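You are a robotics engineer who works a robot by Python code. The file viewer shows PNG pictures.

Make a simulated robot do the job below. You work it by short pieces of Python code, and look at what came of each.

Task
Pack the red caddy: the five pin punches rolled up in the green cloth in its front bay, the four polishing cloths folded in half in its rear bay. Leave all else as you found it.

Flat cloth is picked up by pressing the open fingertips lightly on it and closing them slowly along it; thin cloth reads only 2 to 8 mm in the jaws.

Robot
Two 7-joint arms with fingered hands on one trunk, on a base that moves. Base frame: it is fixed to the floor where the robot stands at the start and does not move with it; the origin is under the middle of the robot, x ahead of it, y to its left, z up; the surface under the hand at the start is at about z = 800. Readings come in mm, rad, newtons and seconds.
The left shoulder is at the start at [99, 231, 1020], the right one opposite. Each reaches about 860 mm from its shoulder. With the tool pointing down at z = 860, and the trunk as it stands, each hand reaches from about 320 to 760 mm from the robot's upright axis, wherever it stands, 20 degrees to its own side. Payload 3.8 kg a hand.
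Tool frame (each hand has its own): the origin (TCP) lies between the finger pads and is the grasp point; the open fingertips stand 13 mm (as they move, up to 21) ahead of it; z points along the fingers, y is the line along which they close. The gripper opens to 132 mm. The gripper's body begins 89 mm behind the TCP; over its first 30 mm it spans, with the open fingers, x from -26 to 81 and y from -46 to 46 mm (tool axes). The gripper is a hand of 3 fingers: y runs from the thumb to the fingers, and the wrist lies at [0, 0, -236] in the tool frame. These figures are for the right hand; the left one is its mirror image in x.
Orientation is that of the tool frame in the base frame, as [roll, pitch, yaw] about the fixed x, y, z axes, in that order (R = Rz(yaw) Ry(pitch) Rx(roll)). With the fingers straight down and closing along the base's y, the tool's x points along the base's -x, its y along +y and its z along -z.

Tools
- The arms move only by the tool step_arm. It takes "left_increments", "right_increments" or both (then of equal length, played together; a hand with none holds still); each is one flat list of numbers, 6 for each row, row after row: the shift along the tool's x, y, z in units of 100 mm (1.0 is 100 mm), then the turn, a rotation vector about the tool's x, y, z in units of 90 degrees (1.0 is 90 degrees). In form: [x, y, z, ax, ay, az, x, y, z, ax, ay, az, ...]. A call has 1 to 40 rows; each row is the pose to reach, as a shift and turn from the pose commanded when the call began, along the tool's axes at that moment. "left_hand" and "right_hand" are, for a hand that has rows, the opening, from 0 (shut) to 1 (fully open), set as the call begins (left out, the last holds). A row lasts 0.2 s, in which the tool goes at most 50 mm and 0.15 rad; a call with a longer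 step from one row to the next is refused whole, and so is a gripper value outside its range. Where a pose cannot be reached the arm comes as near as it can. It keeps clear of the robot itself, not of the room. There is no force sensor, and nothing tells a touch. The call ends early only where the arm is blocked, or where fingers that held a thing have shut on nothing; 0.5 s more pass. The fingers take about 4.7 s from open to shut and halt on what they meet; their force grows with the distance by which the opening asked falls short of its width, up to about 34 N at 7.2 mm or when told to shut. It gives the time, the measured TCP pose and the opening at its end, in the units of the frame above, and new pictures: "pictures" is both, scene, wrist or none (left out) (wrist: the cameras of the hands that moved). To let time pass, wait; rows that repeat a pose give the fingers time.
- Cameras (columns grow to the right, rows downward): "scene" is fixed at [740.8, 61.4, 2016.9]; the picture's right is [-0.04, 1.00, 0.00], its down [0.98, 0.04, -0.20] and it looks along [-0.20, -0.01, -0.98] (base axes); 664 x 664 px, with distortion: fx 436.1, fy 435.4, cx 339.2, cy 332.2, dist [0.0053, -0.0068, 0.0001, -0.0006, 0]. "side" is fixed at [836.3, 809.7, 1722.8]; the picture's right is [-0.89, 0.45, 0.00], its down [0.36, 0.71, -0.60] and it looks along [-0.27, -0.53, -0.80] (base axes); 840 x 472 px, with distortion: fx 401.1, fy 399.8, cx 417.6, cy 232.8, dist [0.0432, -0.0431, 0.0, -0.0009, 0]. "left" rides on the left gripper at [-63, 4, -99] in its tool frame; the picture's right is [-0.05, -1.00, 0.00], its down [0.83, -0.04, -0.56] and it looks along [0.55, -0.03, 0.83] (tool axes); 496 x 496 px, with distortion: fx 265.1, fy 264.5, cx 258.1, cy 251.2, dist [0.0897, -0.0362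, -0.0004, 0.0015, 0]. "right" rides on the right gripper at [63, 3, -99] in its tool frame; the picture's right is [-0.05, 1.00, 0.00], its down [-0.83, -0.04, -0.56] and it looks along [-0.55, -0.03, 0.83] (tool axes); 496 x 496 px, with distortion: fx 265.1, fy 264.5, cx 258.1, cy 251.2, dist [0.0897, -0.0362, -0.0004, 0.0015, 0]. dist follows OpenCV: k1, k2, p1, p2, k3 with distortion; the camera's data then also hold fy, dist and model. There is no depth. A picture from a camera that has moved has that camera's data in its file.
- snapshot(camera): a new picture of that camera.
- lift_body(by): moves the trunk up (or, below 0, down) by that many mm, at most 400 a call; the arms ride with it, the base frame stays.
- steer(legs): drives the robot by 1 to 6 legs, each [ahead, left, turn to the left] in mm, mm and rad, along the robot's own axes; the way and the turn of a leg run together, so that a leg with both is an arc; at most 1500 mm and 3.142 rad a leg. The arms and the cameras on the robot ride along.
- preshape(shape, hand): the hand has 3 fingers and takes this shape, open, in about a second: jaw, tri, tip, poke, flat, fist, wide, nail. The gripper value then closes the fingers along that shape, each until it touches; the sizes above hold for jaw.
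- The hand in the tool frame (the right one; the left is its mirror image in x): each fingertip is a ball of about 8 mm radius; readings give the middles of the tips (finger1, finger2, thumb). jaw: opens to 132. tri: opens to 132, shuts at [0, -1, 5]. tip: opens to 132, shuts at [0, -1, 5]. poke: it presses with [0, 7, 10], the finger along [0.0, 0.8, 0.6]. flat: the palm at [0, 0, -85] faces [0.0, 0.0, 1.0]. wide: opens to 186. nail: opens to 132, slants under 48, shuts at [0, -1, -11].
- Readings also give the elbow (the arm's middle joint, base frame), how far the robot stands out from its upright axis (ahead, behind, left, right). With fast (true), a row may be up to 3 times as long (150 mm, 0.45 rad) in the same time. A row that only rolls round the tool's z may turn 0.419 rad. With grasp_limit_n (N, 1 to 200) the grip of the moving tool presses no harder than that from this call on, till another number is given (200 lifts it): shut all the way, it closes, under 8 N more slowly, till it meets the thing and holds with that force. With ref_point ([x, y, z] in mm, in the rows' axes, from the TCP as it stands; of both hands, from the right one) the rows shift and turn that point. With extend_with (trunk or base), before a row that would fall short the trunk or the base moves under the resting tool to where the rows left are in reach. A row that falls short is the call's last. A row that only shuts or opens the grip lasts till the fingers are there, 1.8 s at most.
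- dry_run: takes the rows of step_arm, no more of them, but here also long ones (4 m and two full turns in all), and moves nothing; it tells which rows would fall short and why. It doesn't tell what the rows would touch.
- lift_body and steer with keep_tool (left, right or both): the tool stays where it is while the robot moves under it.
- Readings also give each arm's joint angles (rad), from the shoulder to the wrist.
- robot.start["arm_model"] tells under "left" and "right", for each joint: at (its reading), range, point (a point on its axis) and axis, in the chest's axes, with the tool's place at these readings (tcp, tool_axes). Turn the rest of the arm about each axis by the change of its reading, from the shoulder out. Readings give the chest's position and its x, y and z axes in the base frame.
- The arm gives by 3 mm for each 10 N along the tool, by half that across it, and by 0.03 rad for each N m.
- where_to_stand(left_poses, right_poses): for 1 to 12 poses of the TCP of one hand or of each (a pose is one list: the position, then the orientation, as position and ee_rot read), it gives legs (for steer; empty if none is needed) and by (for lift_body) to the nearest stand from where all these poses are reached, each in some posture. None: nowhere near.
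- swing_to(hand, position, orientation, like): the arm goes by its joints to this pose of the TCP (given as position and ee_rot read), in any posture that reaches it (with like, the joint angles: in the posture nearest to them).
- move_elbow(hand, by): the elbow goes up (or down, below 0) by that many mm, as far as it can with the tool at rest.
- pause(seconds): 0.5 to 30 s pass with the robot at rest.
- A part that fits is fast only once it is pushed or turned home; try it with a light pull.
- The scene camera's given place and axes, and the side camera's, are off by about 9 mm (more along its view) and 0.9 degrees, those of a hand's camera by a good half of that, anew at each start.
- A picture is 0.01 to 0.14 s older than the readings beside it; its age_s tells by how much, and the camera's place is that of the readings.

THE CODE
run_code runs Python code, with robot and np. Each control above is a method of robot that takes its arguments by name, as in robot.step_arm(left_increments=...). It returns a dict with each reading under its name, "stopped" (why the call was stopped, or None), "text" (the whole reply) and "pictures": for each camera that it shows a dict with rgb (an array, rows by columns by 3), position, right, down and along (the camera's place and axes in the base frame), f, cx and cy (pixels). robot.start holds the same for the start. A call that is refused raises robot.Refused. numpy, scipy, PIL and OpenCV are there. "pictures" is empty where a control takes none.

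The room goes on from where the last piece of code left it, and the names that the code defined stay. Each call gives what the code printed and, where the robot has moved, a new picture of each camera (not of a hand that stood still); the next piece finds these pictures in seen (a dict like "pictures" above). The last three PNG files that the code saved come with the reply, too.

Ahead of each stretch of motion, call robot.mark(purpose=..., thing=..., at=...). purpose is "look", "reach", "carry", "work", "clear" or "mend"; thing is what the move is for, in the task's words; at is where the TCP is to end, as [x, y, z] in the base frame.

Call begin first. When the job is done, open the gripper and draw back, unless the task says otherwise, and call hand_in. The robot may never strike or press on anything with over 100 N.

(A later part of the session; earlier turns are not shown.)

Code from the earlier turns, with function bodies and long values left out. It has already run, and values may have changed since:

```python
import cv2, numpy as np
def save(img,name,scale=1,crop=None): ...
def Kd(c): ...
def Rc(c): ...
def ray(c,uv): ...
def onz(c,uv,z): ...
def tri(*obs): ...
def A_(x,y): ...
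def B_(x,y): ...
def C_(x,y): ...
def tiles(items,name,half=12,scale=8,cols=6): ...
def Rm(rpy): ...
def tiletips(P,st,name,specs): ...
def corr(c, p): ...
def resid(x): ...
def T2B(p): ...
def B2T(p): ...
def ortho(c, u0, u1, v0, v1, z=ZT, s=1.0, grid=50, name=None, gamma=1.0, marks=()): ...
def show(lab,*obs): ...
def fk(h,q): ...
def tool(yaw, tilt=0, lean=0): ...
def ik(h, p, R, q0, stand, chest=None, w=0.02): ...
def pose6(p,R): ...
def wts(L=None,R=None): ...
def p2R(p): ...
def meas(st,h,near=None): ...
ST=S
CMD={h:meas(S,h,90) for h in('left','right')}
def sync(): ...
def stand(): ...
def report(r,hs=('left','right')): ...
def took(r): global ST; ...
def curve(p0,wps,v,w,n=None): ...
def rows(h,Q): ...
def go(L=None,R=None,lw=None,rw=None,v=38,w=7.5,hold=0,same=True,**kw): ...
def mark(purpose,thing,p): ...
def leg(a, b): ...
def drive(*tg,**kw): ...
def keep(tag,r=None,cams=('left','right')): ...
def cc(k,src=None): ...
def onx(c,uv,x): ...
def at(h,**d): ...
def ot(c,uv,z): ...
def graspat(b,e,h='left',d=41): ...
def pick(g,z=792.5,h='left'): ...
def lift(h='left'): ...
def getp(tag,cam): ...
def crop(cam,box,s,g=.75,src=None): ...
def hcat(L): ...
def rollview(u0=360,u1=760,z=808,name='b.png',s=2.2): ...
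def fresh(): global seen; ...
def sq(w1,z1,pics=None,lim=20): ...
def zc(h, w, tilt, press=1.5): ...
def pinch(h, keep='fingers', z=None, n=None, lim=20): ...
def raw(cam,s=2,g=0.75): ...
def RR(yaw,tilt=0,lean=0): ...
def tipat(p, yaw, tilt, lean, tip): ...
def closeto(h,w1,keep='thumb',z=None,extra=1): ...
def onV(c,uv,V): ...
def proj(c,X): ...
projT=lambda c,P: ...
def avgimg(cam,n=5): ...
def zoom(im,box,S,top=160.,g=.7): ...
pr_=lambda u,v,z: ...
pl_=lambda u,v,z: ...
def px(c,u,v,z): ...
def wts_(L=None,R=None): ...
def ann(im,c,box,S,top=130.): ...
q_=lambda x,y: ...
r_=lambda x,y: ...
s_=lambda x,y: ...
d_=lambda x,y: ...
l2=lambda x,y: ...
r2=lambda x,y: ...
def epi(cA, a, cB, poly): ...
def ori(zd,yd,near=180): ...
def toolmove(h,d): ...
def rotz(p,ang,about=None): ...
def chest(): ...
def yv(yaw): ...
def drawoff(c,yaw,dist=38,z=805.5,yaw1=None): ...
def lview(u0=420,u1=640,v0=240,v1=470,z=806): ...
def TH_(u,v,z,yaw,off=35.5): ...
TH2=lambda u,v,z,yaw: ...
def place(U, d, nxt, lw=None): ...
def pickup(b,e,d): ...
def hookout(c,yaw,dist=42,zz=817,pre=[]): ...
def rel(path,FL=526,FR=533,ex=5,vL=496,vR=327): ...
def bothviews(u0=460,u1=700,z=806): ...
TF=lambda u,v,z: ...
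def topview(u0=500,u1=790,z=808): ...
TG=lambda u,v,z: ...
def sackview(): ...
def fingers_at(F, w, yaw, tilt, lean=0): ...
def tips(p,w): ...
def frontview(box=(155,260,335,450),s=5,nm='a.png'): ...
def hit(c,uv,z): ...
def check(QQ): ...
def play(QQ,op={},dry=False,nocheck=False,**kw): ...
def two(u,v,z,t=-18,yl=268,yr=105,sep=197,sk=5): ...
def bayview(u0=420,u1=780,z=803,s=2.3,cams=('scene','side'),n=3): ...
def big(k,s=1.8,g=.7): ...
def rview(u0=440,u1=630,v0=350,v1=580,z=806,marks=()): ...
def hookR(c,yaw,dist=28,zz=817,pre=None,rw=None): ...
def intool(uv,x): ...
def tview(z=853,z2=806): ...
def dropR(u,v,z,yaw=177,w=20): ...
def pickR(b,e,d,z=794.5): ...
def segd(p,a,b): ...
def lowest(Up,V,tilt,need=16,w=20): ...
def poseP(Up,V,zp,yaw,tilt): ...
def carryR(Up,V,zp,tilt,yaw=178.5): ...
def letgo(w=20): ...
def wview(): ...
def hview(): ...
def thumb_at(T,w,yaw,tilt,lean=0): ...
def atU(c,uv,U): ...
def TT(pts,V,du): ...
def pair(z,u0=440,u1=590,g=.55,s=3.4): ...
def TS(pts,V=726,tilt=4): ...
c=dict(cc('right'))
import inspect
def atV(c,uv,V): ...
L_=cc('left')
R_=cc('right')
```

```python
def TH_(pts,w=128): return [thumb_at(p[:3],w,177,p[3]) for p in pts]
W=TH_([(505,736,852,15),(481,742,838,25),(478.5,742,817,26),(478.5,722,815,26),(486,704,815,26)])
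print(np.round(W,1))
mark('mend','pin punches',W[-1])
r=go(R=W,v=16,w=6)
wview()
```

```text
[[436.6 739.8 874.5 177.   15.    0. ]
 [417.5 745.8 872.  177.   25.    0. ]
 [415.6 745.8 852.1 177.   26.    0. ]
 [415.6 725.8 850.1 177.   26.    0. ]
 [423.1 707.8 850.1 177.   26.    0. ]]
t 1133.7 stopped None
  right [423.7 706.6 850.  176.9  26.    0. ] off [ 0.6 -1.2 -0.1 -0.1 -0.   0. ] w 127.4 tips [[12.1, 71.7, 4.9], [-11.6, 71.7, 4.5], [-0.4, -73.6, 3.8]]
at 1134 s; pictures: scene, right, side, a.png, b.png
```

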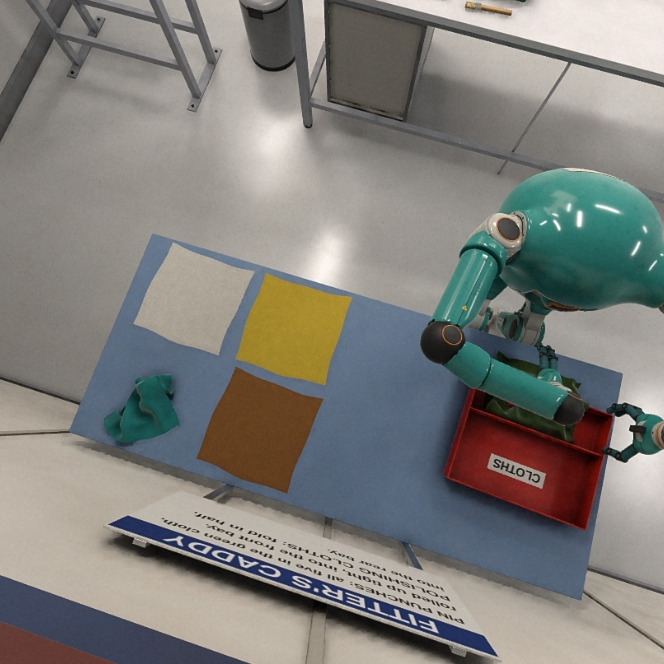

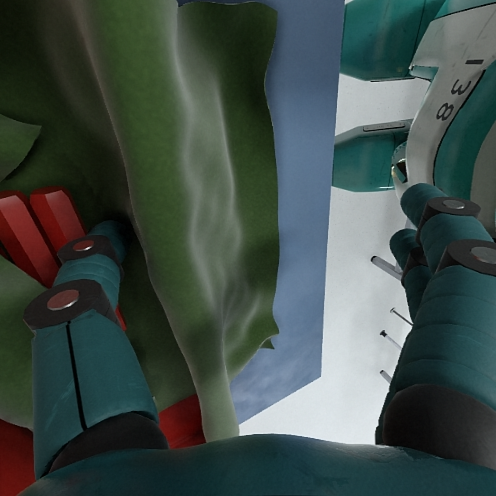

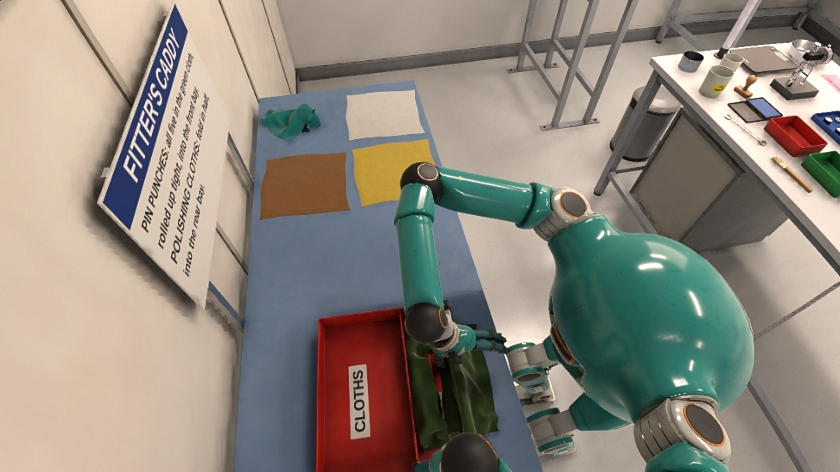

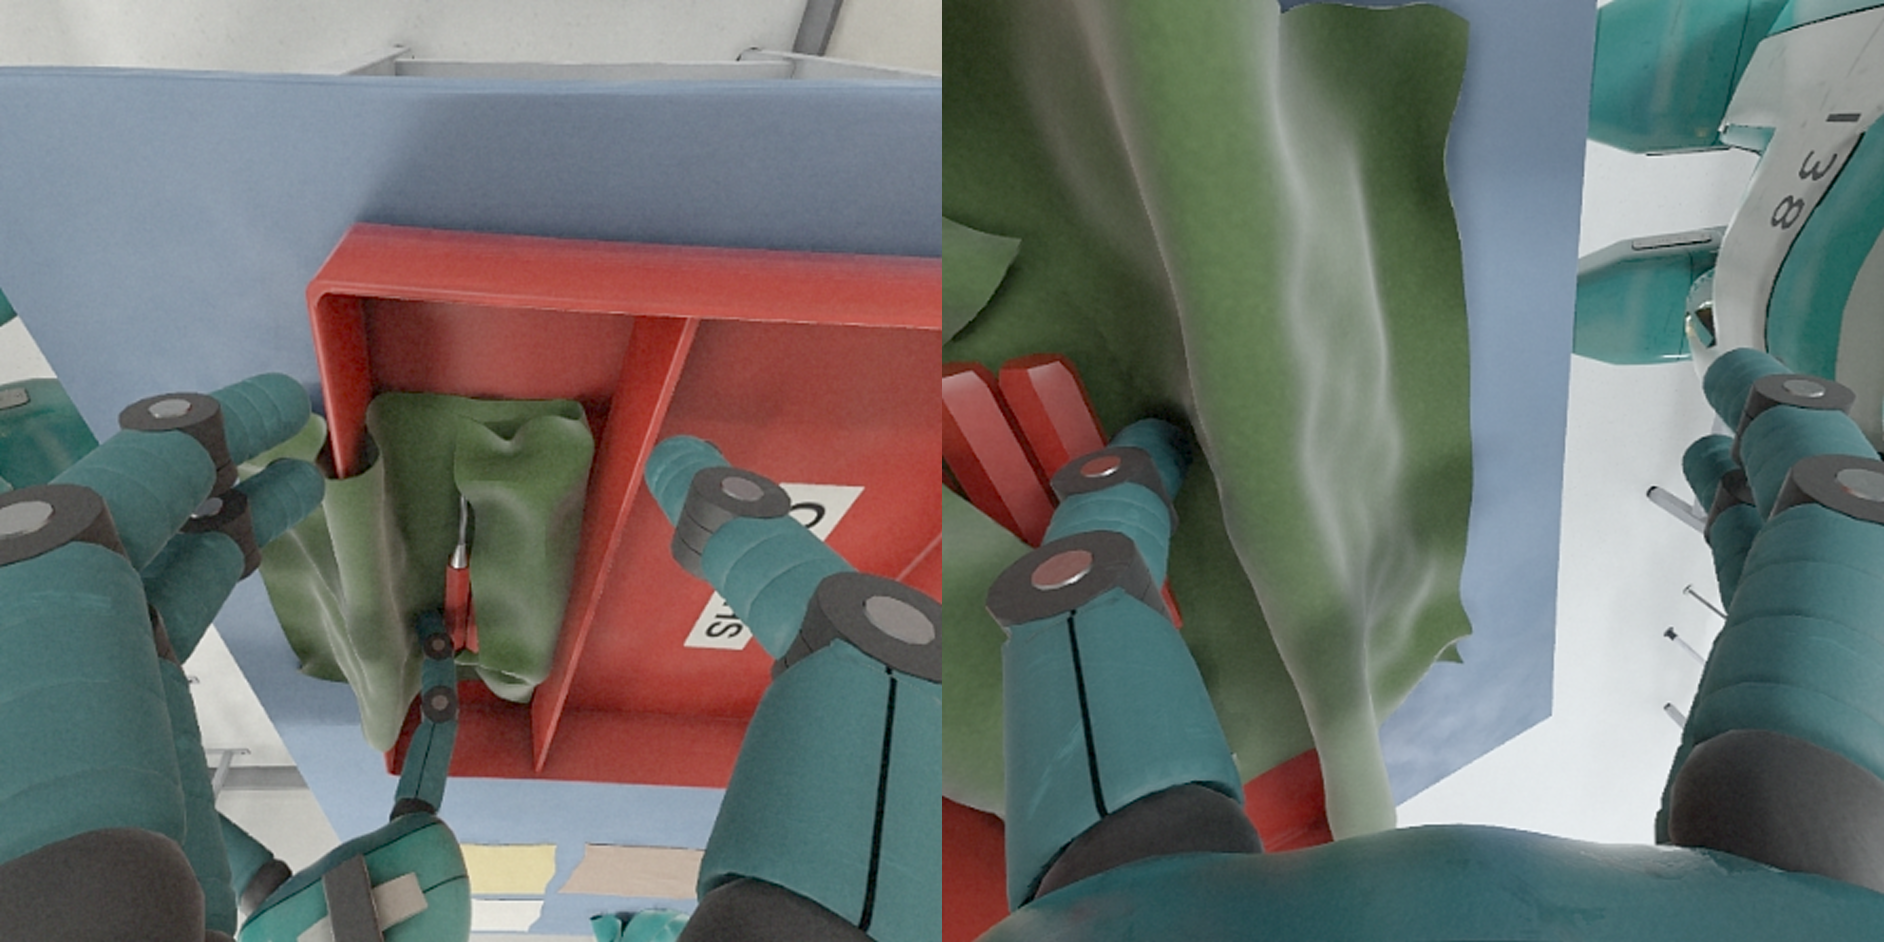

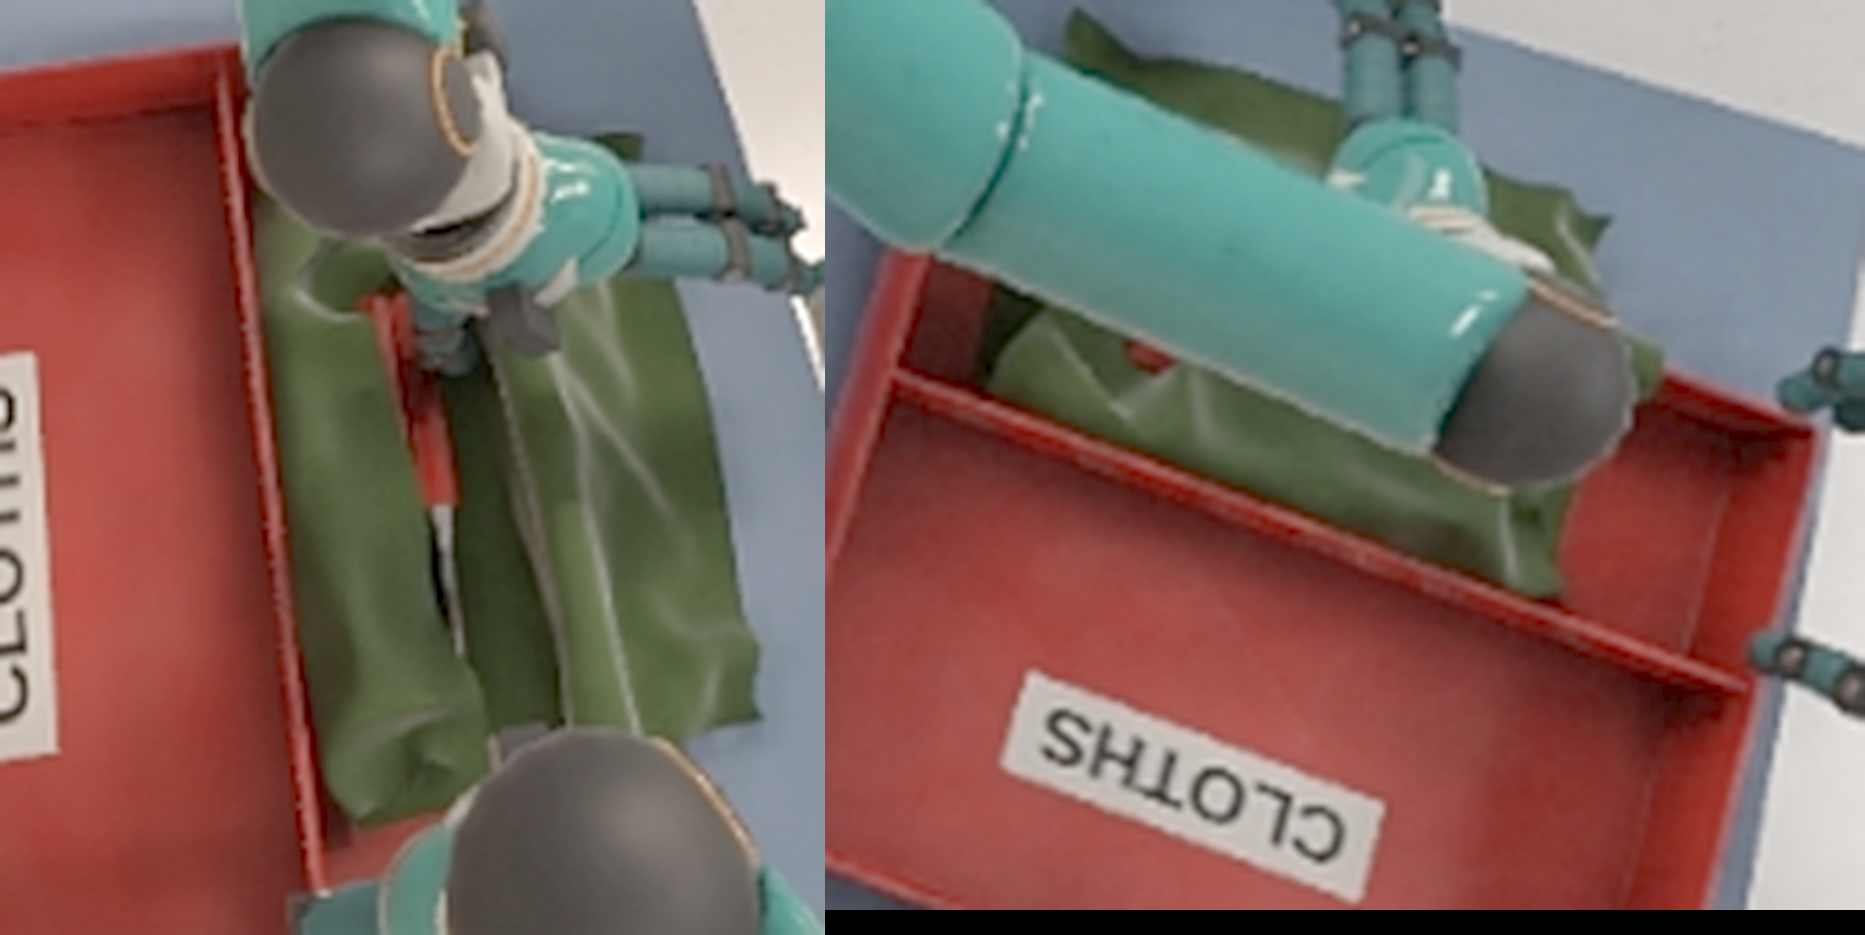

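```python
L8=avgimg('left',6).astype(np.uint8); S8=avgimg('side',6).astype(np.uint8); C8=avgimg('scene',6).astype(np.uint8)
src={'left':{'rgb':L8},'side':{'rgb':S8},'scene':{'rgb':C8}}
save(hcat([crop('left',(170,190,340,400),5,g=.55,src=src),crop('side',(400,330,480,460),8,g=.55,src=src)]),'a.png')
out=[]
for k,z in (('left',825),('side',825),('scene',825)):
    c=dict(cc(k)); c['rgb']=src[k]['rgb']; out.append(ortho(c,440,600,590,890,z=z,s=4,grid=20,gamma=.55))
save(np.vstack(out),'b.png')
print(np.round(B2T(np.array(cc('left')['position'])),0),np.round(B2T(np.array(cc('side')['position'])),0),np.round(B2T(np.array(cc('scene')['position'])),0))
```

```text
[518. 980. 989.] [ 591.  996. 1723.] [ 696.  256. 2008.]
at 1134 s; pictures: a.png, b.png
```

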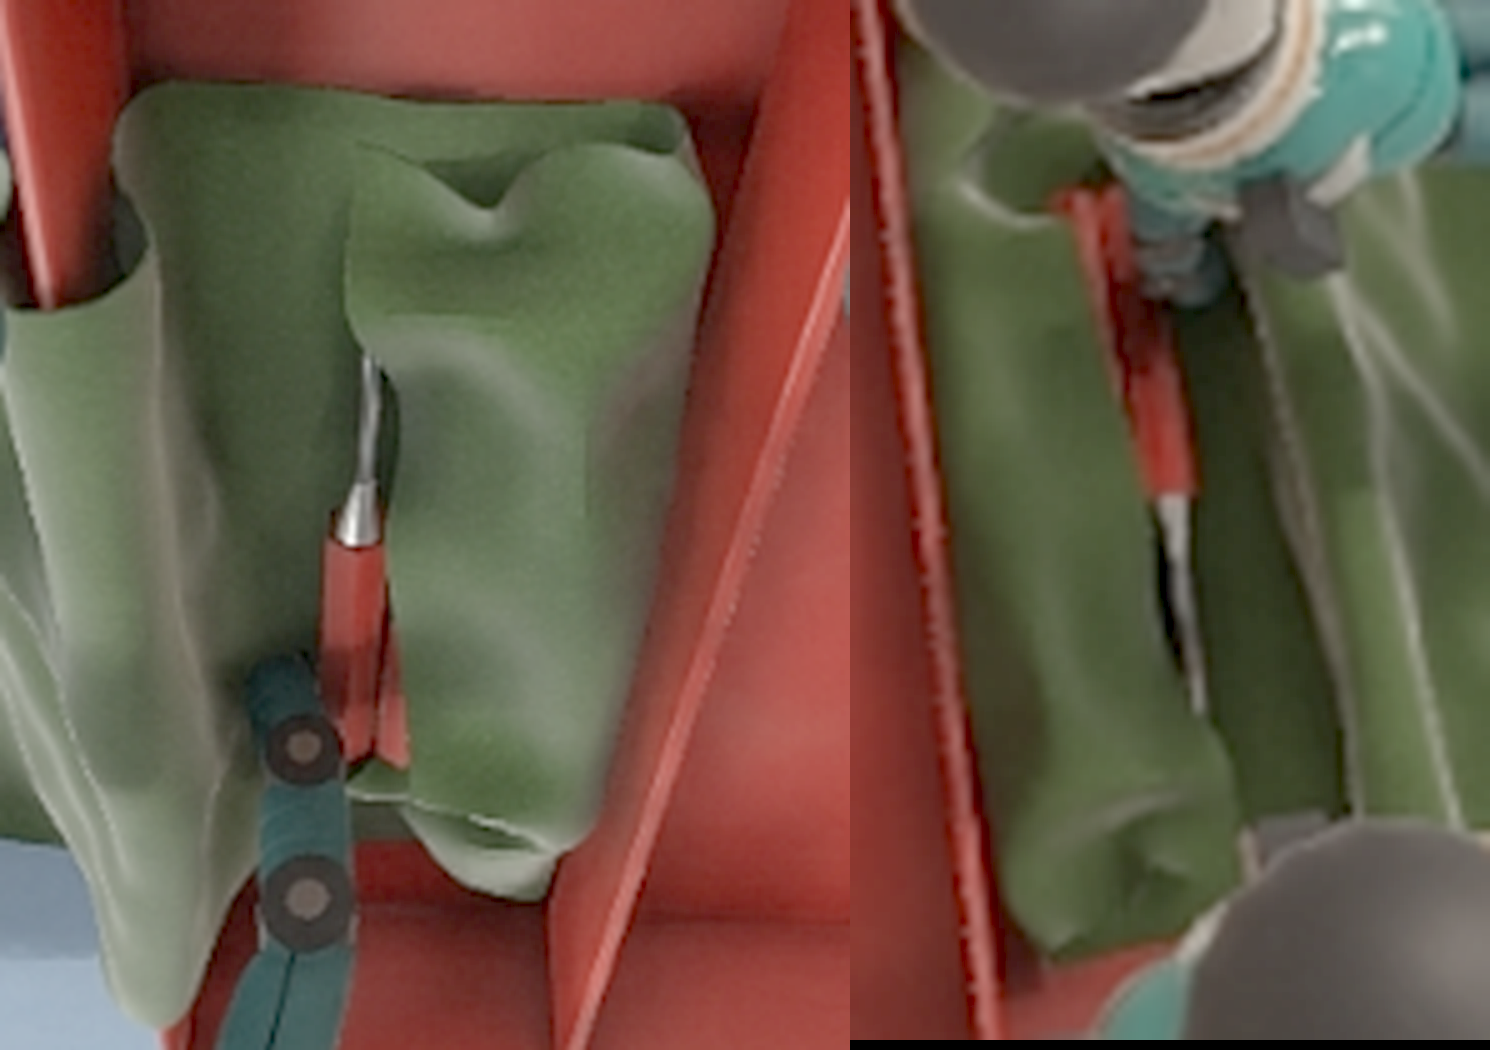

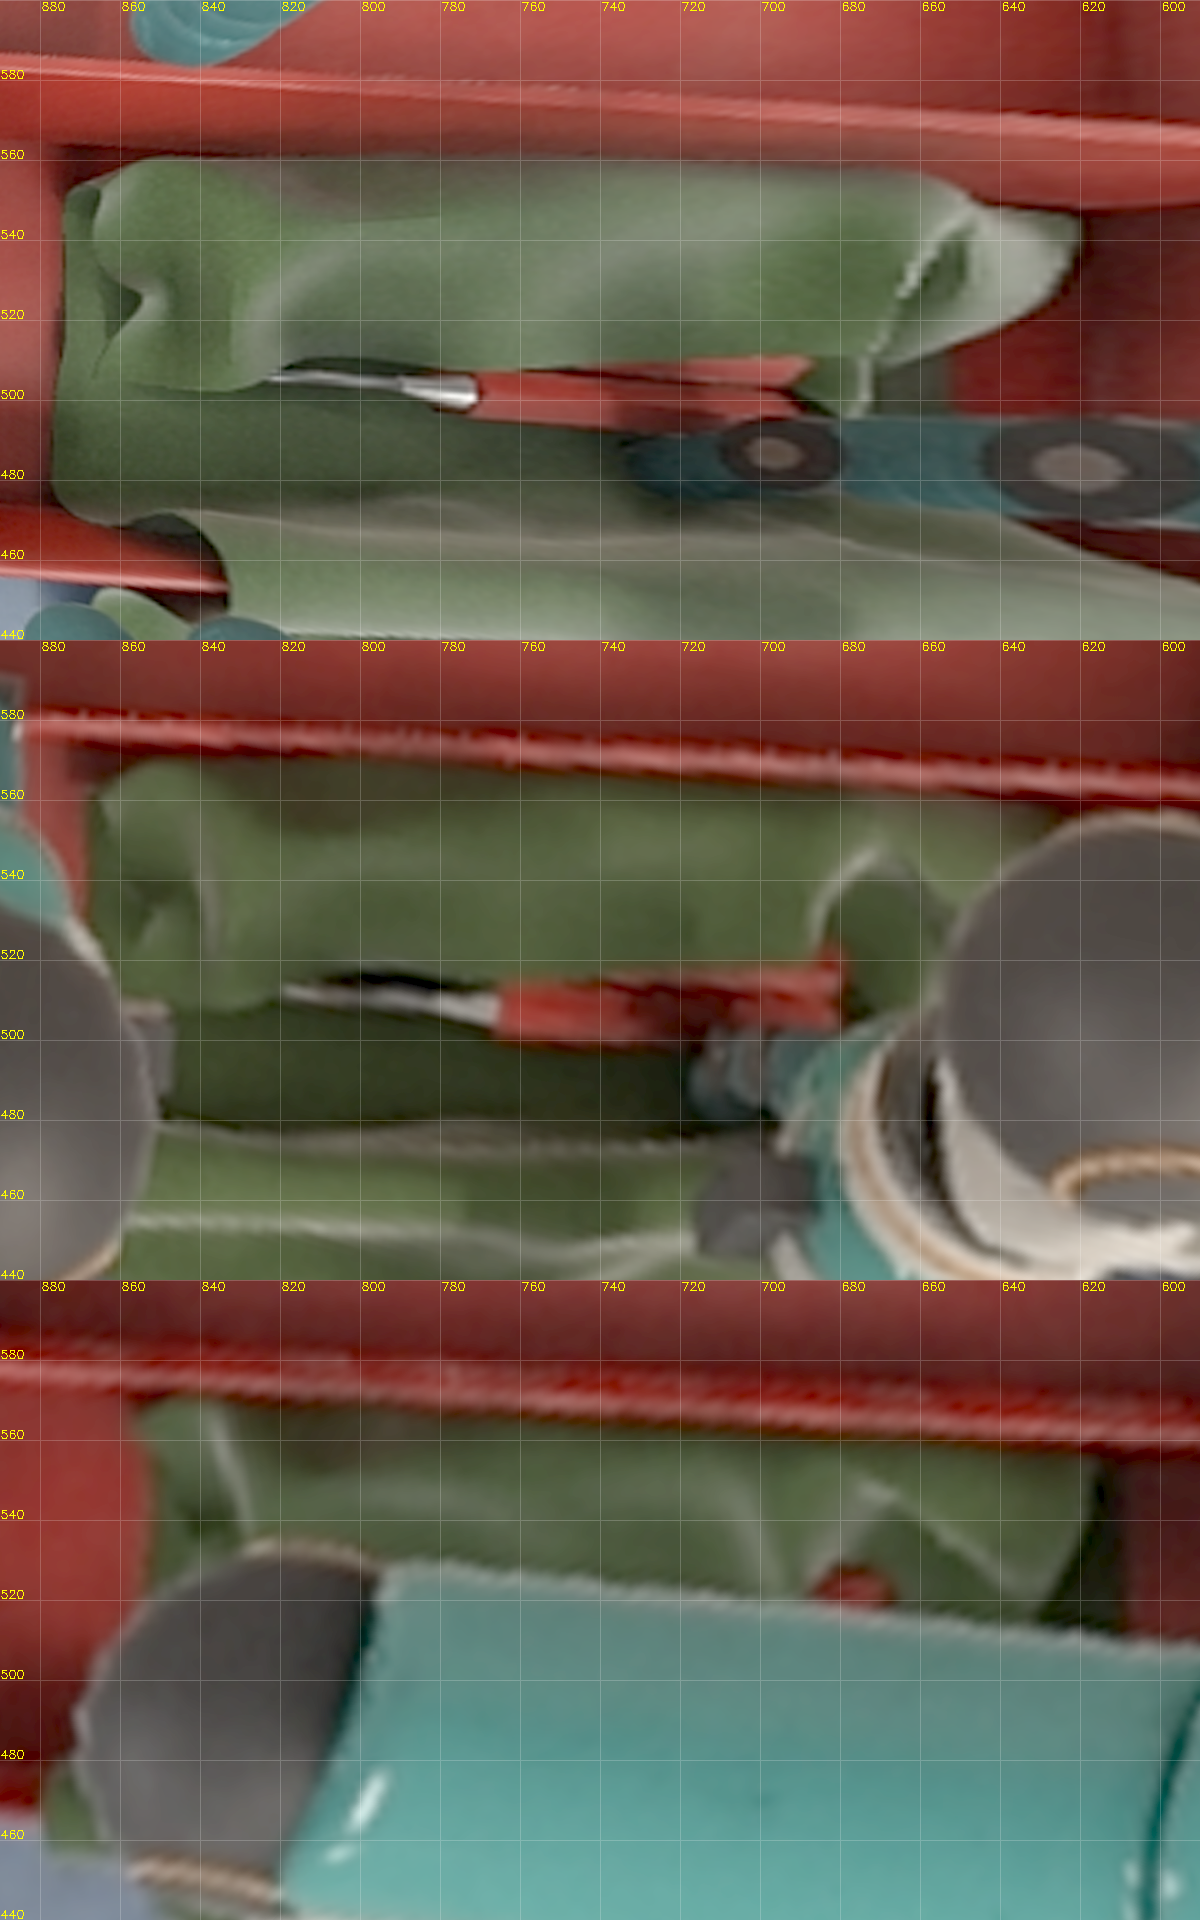

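```python
p=CMD['right'].copy()
W=[thumb_at((483,706,840),128,177,25),thumb_at((492,712,875),128,175,20),[490,724,915,135,4,0],[530,727,885,92,-6,0],[537,726,858,87,-8,0]]
r=go(R=W,dry=True)
```

```text
17 rows: every row is in reach
right fingertips at the last pose, as now bent (base frame): [[726.0, 625.0, 852.0], [748.0, 617.0, 855.0], [691.0, 484.0, 853.0]]
at 1134 s; pictures: scene, side
```

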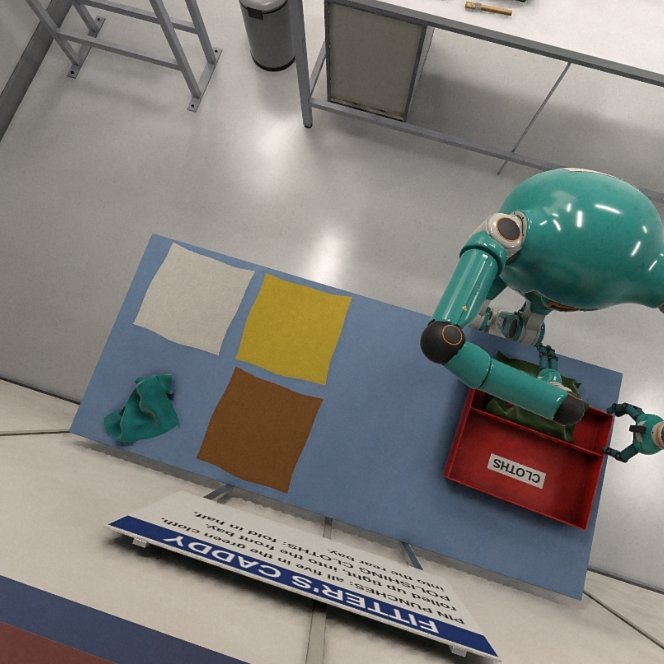

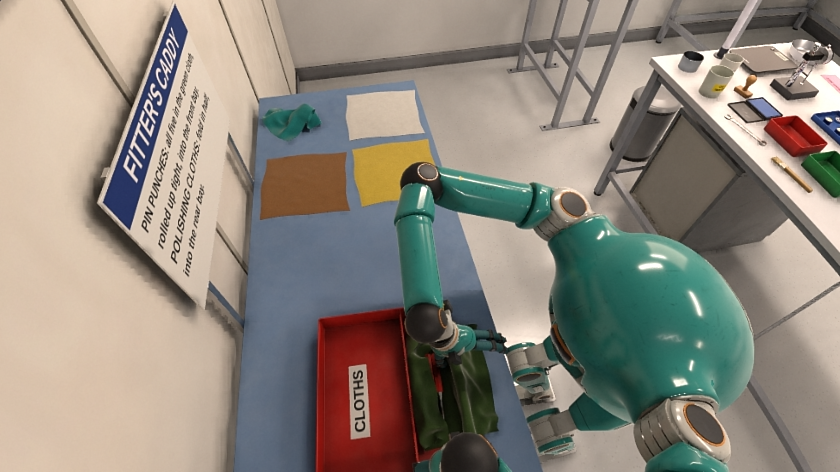

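```python
Q=curve(CMD['right'],W,30,6.5); print(len(Q)); print(np.round(Q[:6],1))
mark('reach','green cloth',W[-1])
check({'right':Q})
r=play({'right':Q[:3]},nocheck=True,quiet=True)
r=play({'right':Q[3:]},{'right':28},nocheck=True)
wview()
```

```text
19
[[420.6 708.6 862.  177.   25.6   0. ]
 [420.4 711.8 882.9 176.7  24.    0. ]
 [427.6 718.7 904.2 174.4  19.2   0. ]
 [435.8 720.2 907.7 170.6  16.2   0. ]
 [445.3 721.3 910.3 165.5  13.5   0. ]
 [455.5 722.1 912.3 159.4  11.1   0. ]]
t 1138.6 stopped None
  right [537.5 725.5 857.4  87.   -8.    0.1] off [ 0.5 -0.5 -0.6 -0.  -0.   0.1] w 28.5 tips [[12.3, 21.7, 4.7], [-12.4, 21.9, 4.5], [-0.3, -22.7, 4.3]]
at 1139 s; pictures: scene, right, side, a.png, b.png
```

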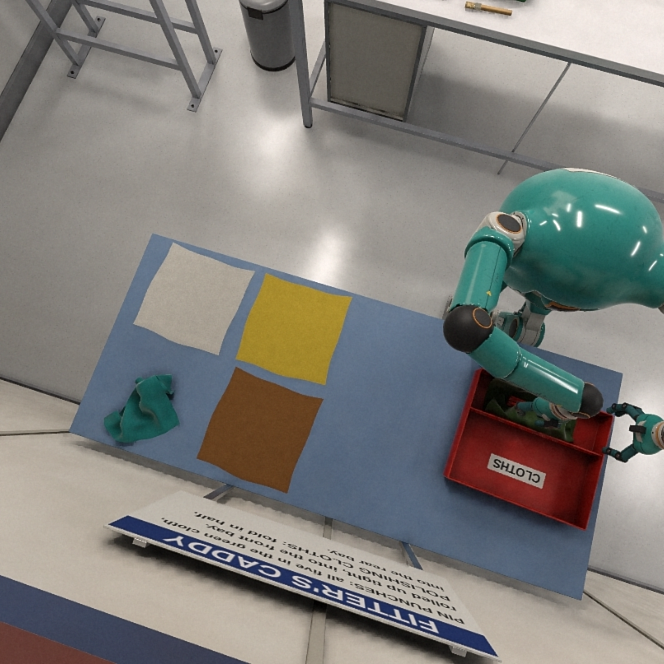

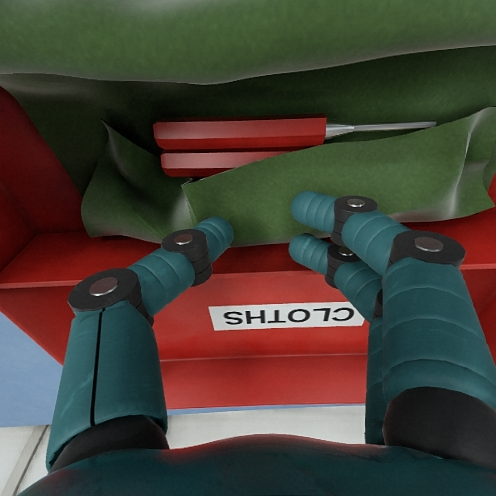

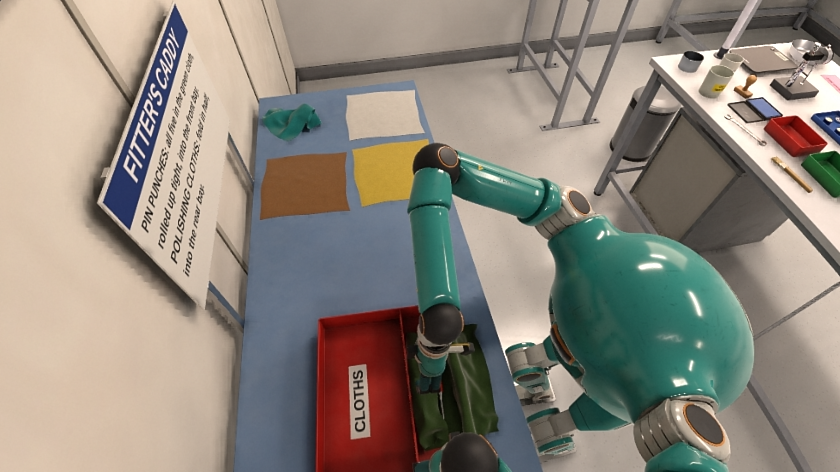

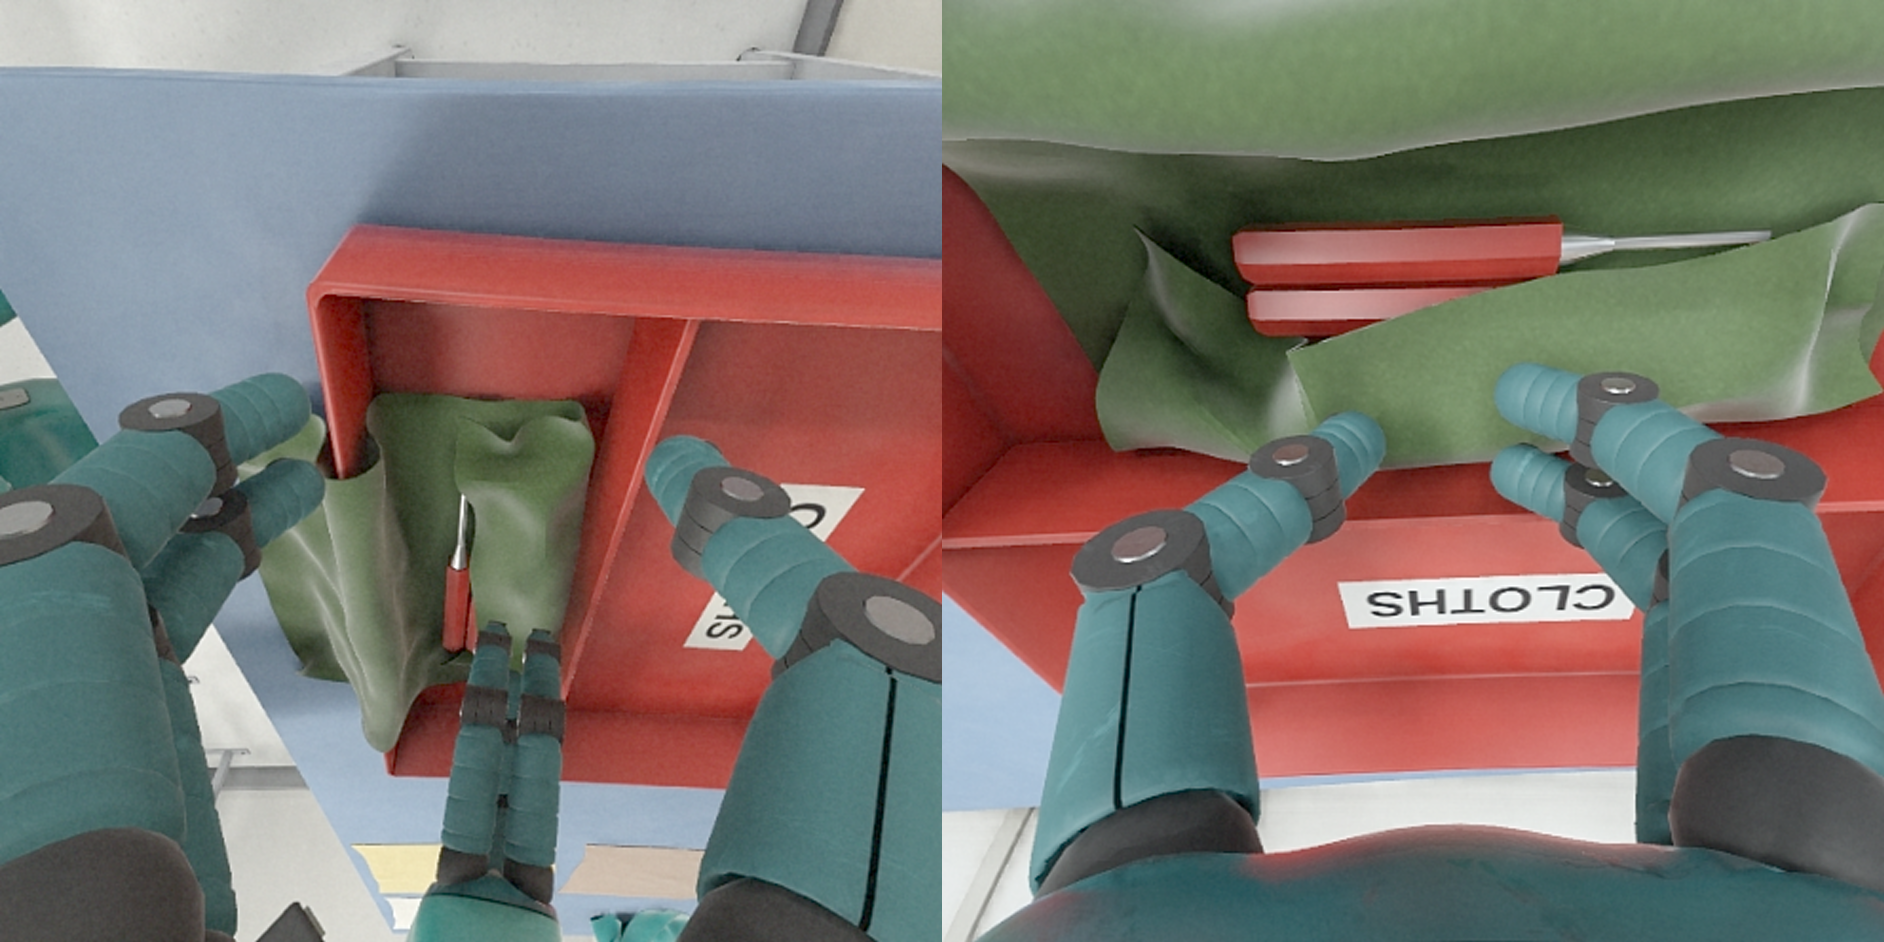

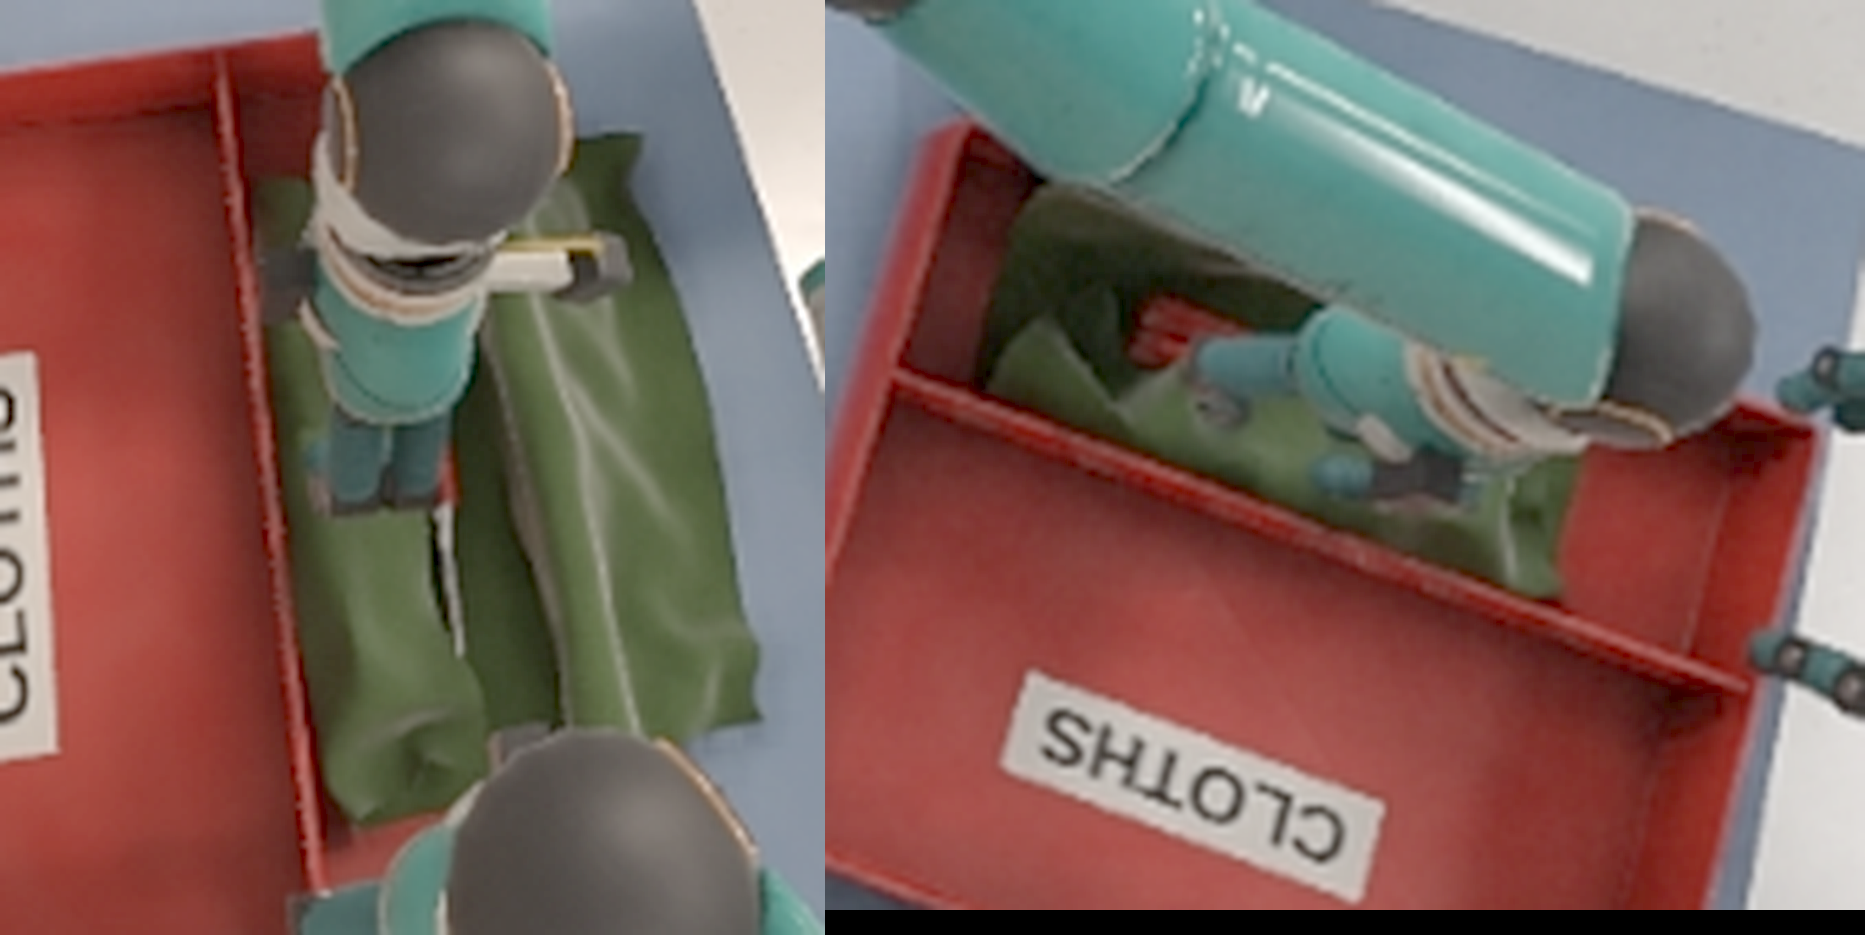

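```python
R_=cc('right'); L_=cc('left')
def rp(x,y): return np.array([x-942,y])/1.9
for nm,p in [('5 butt top',(1238,248)),('5 hend',(1560,238)),('5 tip',(1770,236)),('4 butt',(1250,305))]:
    print(nm,ot(R_,rp(*p),816),ot(R_,rp(*p),810))
for p in [(1292,350),(1400,317),(1490,288),(1600,272),(1720,255),(1845,210)]:
    print('edge',p,atU(R_,rp(*p),512),atU(R_,rp(*p),516))
for p in [(1400,466),(1480,458),(1720,420),(1110,448)]:
    print('rear sil',p,atU(R_,rp(*p),550),atU(R_,rp(*p),560))
print('divider',ot(R_,rp(1450,518),852))
print('rim cloth',atU(R_,rp(1400,152),468))
for nm,pl,pr in [('hend',(457,566),(1560,243)),('tip',(464,495),(1770,236)),('butt',(456,650),(1238,250))]:
    X,res=tri((L_,np.array(pl)/1.9),(R_,rp(*pr))); print(nm,np.round(B2T(X),1),np.round(res,1))
R8=avgimg('right',6).astype(np.uint8)
save(crop('right',(60,70,496,300),4.2,g=.55,src={'right':{'rgb':R8}}),'a.png')
```

```text
5 butt top [500.1 679.8 816. ] [501.8 677.5 810. ]
5 hend [506.2 761.2 816. ] [508.2 762.5 810. ]
5 tip [512.5 813.  816. ] [514.7 816.6 810. ]
4 butt [514.6 677.6 816. ] [516.9 675.2 810. ]
edge (1292, 350) [512.  696.4 850.1] [516.  693.7 841.9]
edge (1400, 317) [512.  720.1 838.6] [516.  719.2 829.6]
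edge (1490, 288) [512.  742.3 827.6] [516.  743.2 817.6]
edge (1600, 272) [512.  769.3 826. ] [516.  772.3 815.9]
edge (1720, 255) [512.  797.4 825. ] [516.  802.7 814.9]
edge (1845, 210) [512.  835.7 806.1] [516.  844.  794.4]
rear sil (1400, 466) [550.  714.8 847.8] [560.  713.  835.9]
rear sil (1480, 458) [550.  736.8 847.4] [560.  737.5 835.4]
rear sil (1720, 420) [550.  801.5 840.5] [560.  809.5 827.8]
rear sil (1110, 448) [550.  624.7 827.3] [560.  612.7 813.1]
divider [567.8 727.  852. ]
rim cloth [468.  728.9 913.3]
hend [503.5 761.6 817.7] [3.3 3.3]
tip [508.9 813.4 816.1] [3.4 3.4]
butt [498.  681.8 820.7] [1.2 1.2]
at 1139 s; pictures: a.png
```

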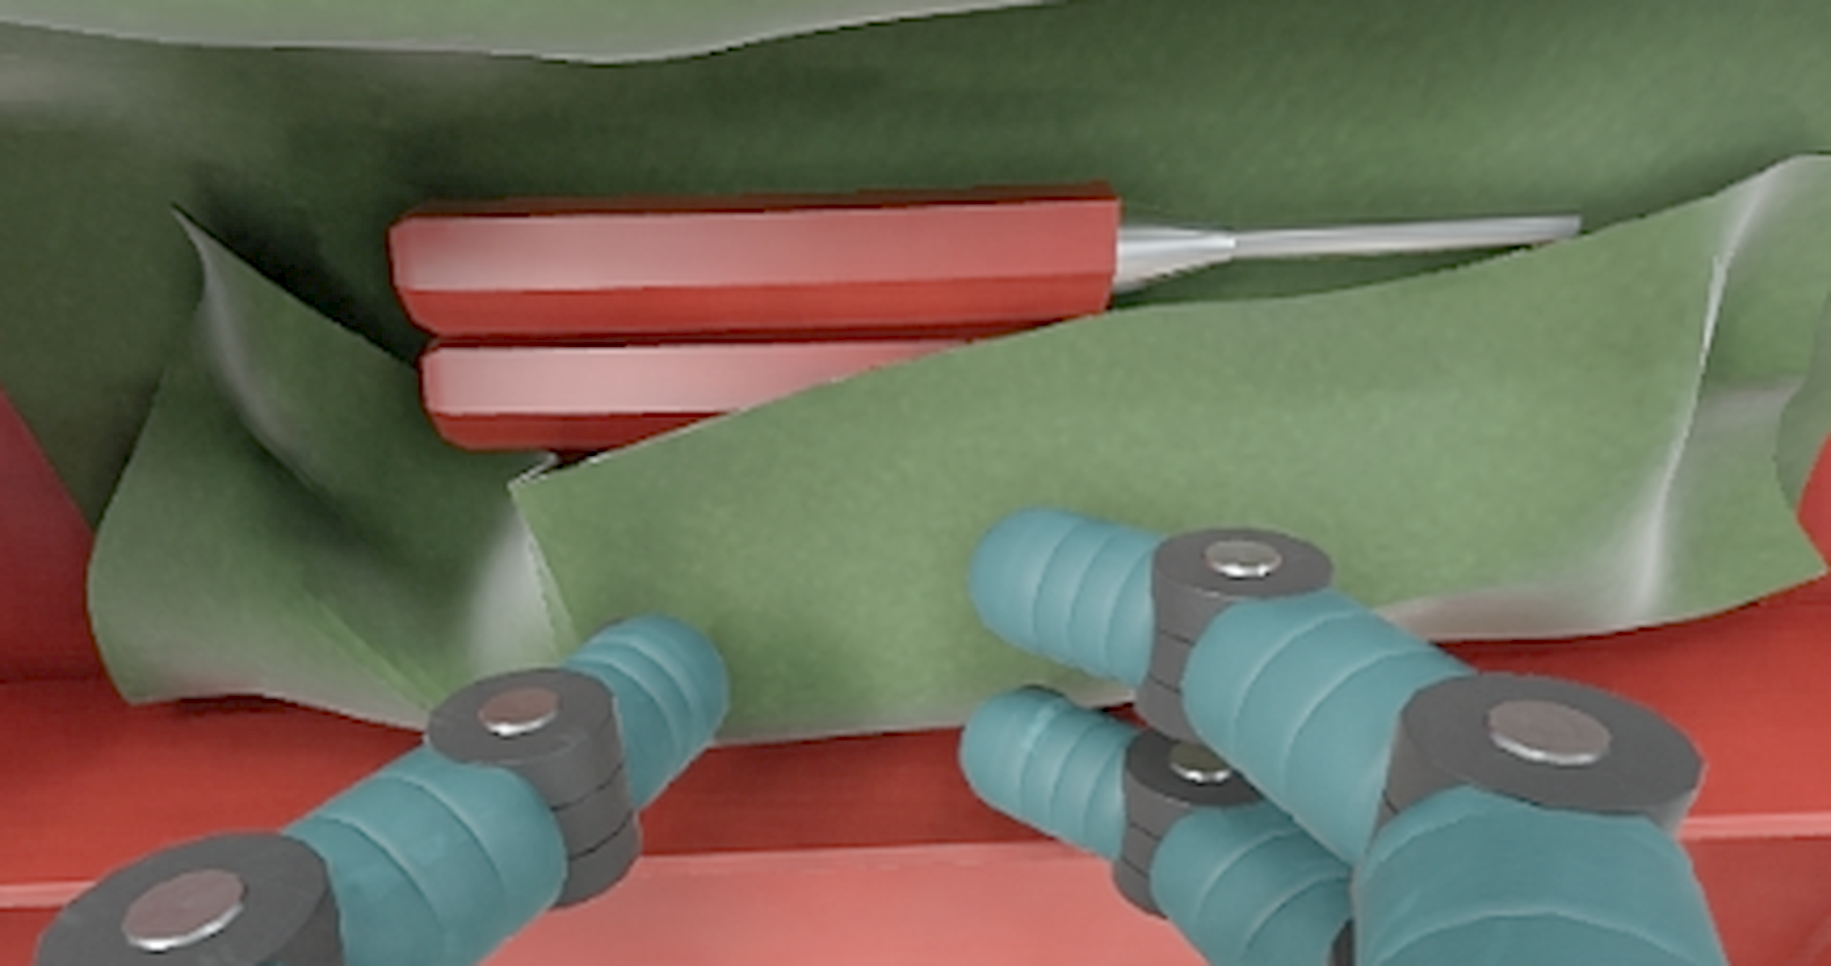

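```python
mark('reach','green cloth',(537,728,838))
r=go(R=[[537,728,838,87,-8,0]],v=10)
def rv(box=(60,70,496,330),s=4.2,name='a.png'):
    fresh(); R8=avgimg('right',4).astype(np.uint8); L8=avgimg('left',4).astype(np.uint8); S8=avgimg('side',4).astype(np.uint8)
    save(crop('right',box,s,g=.55,src={'right':{'rgb':R8}}),name)
    src={'left':{'rgb':L8},'side':{'rgb':S8}}
    save(hcat([crop('left',(150,190,340,400),4.6,g=.55,src=src),crop('side',(395,315,505,460),6.66,g=.55,src=src)]),'b.png')
rv()
```

```text
t 1140.1 stopped None
  right [538.  727.3 837.6  87.   -8.    0.1] off [ 1.  -0.7 -0.4 -0.  -0.   0.1] w 28.5 tips [[12.3, 21.7, 4.7], [-12.4, 21.9, 4.5], [-0.3, -22.7, 4.3]]
at 1140 s; pictures: scene, right, side, a.png, b.png
```

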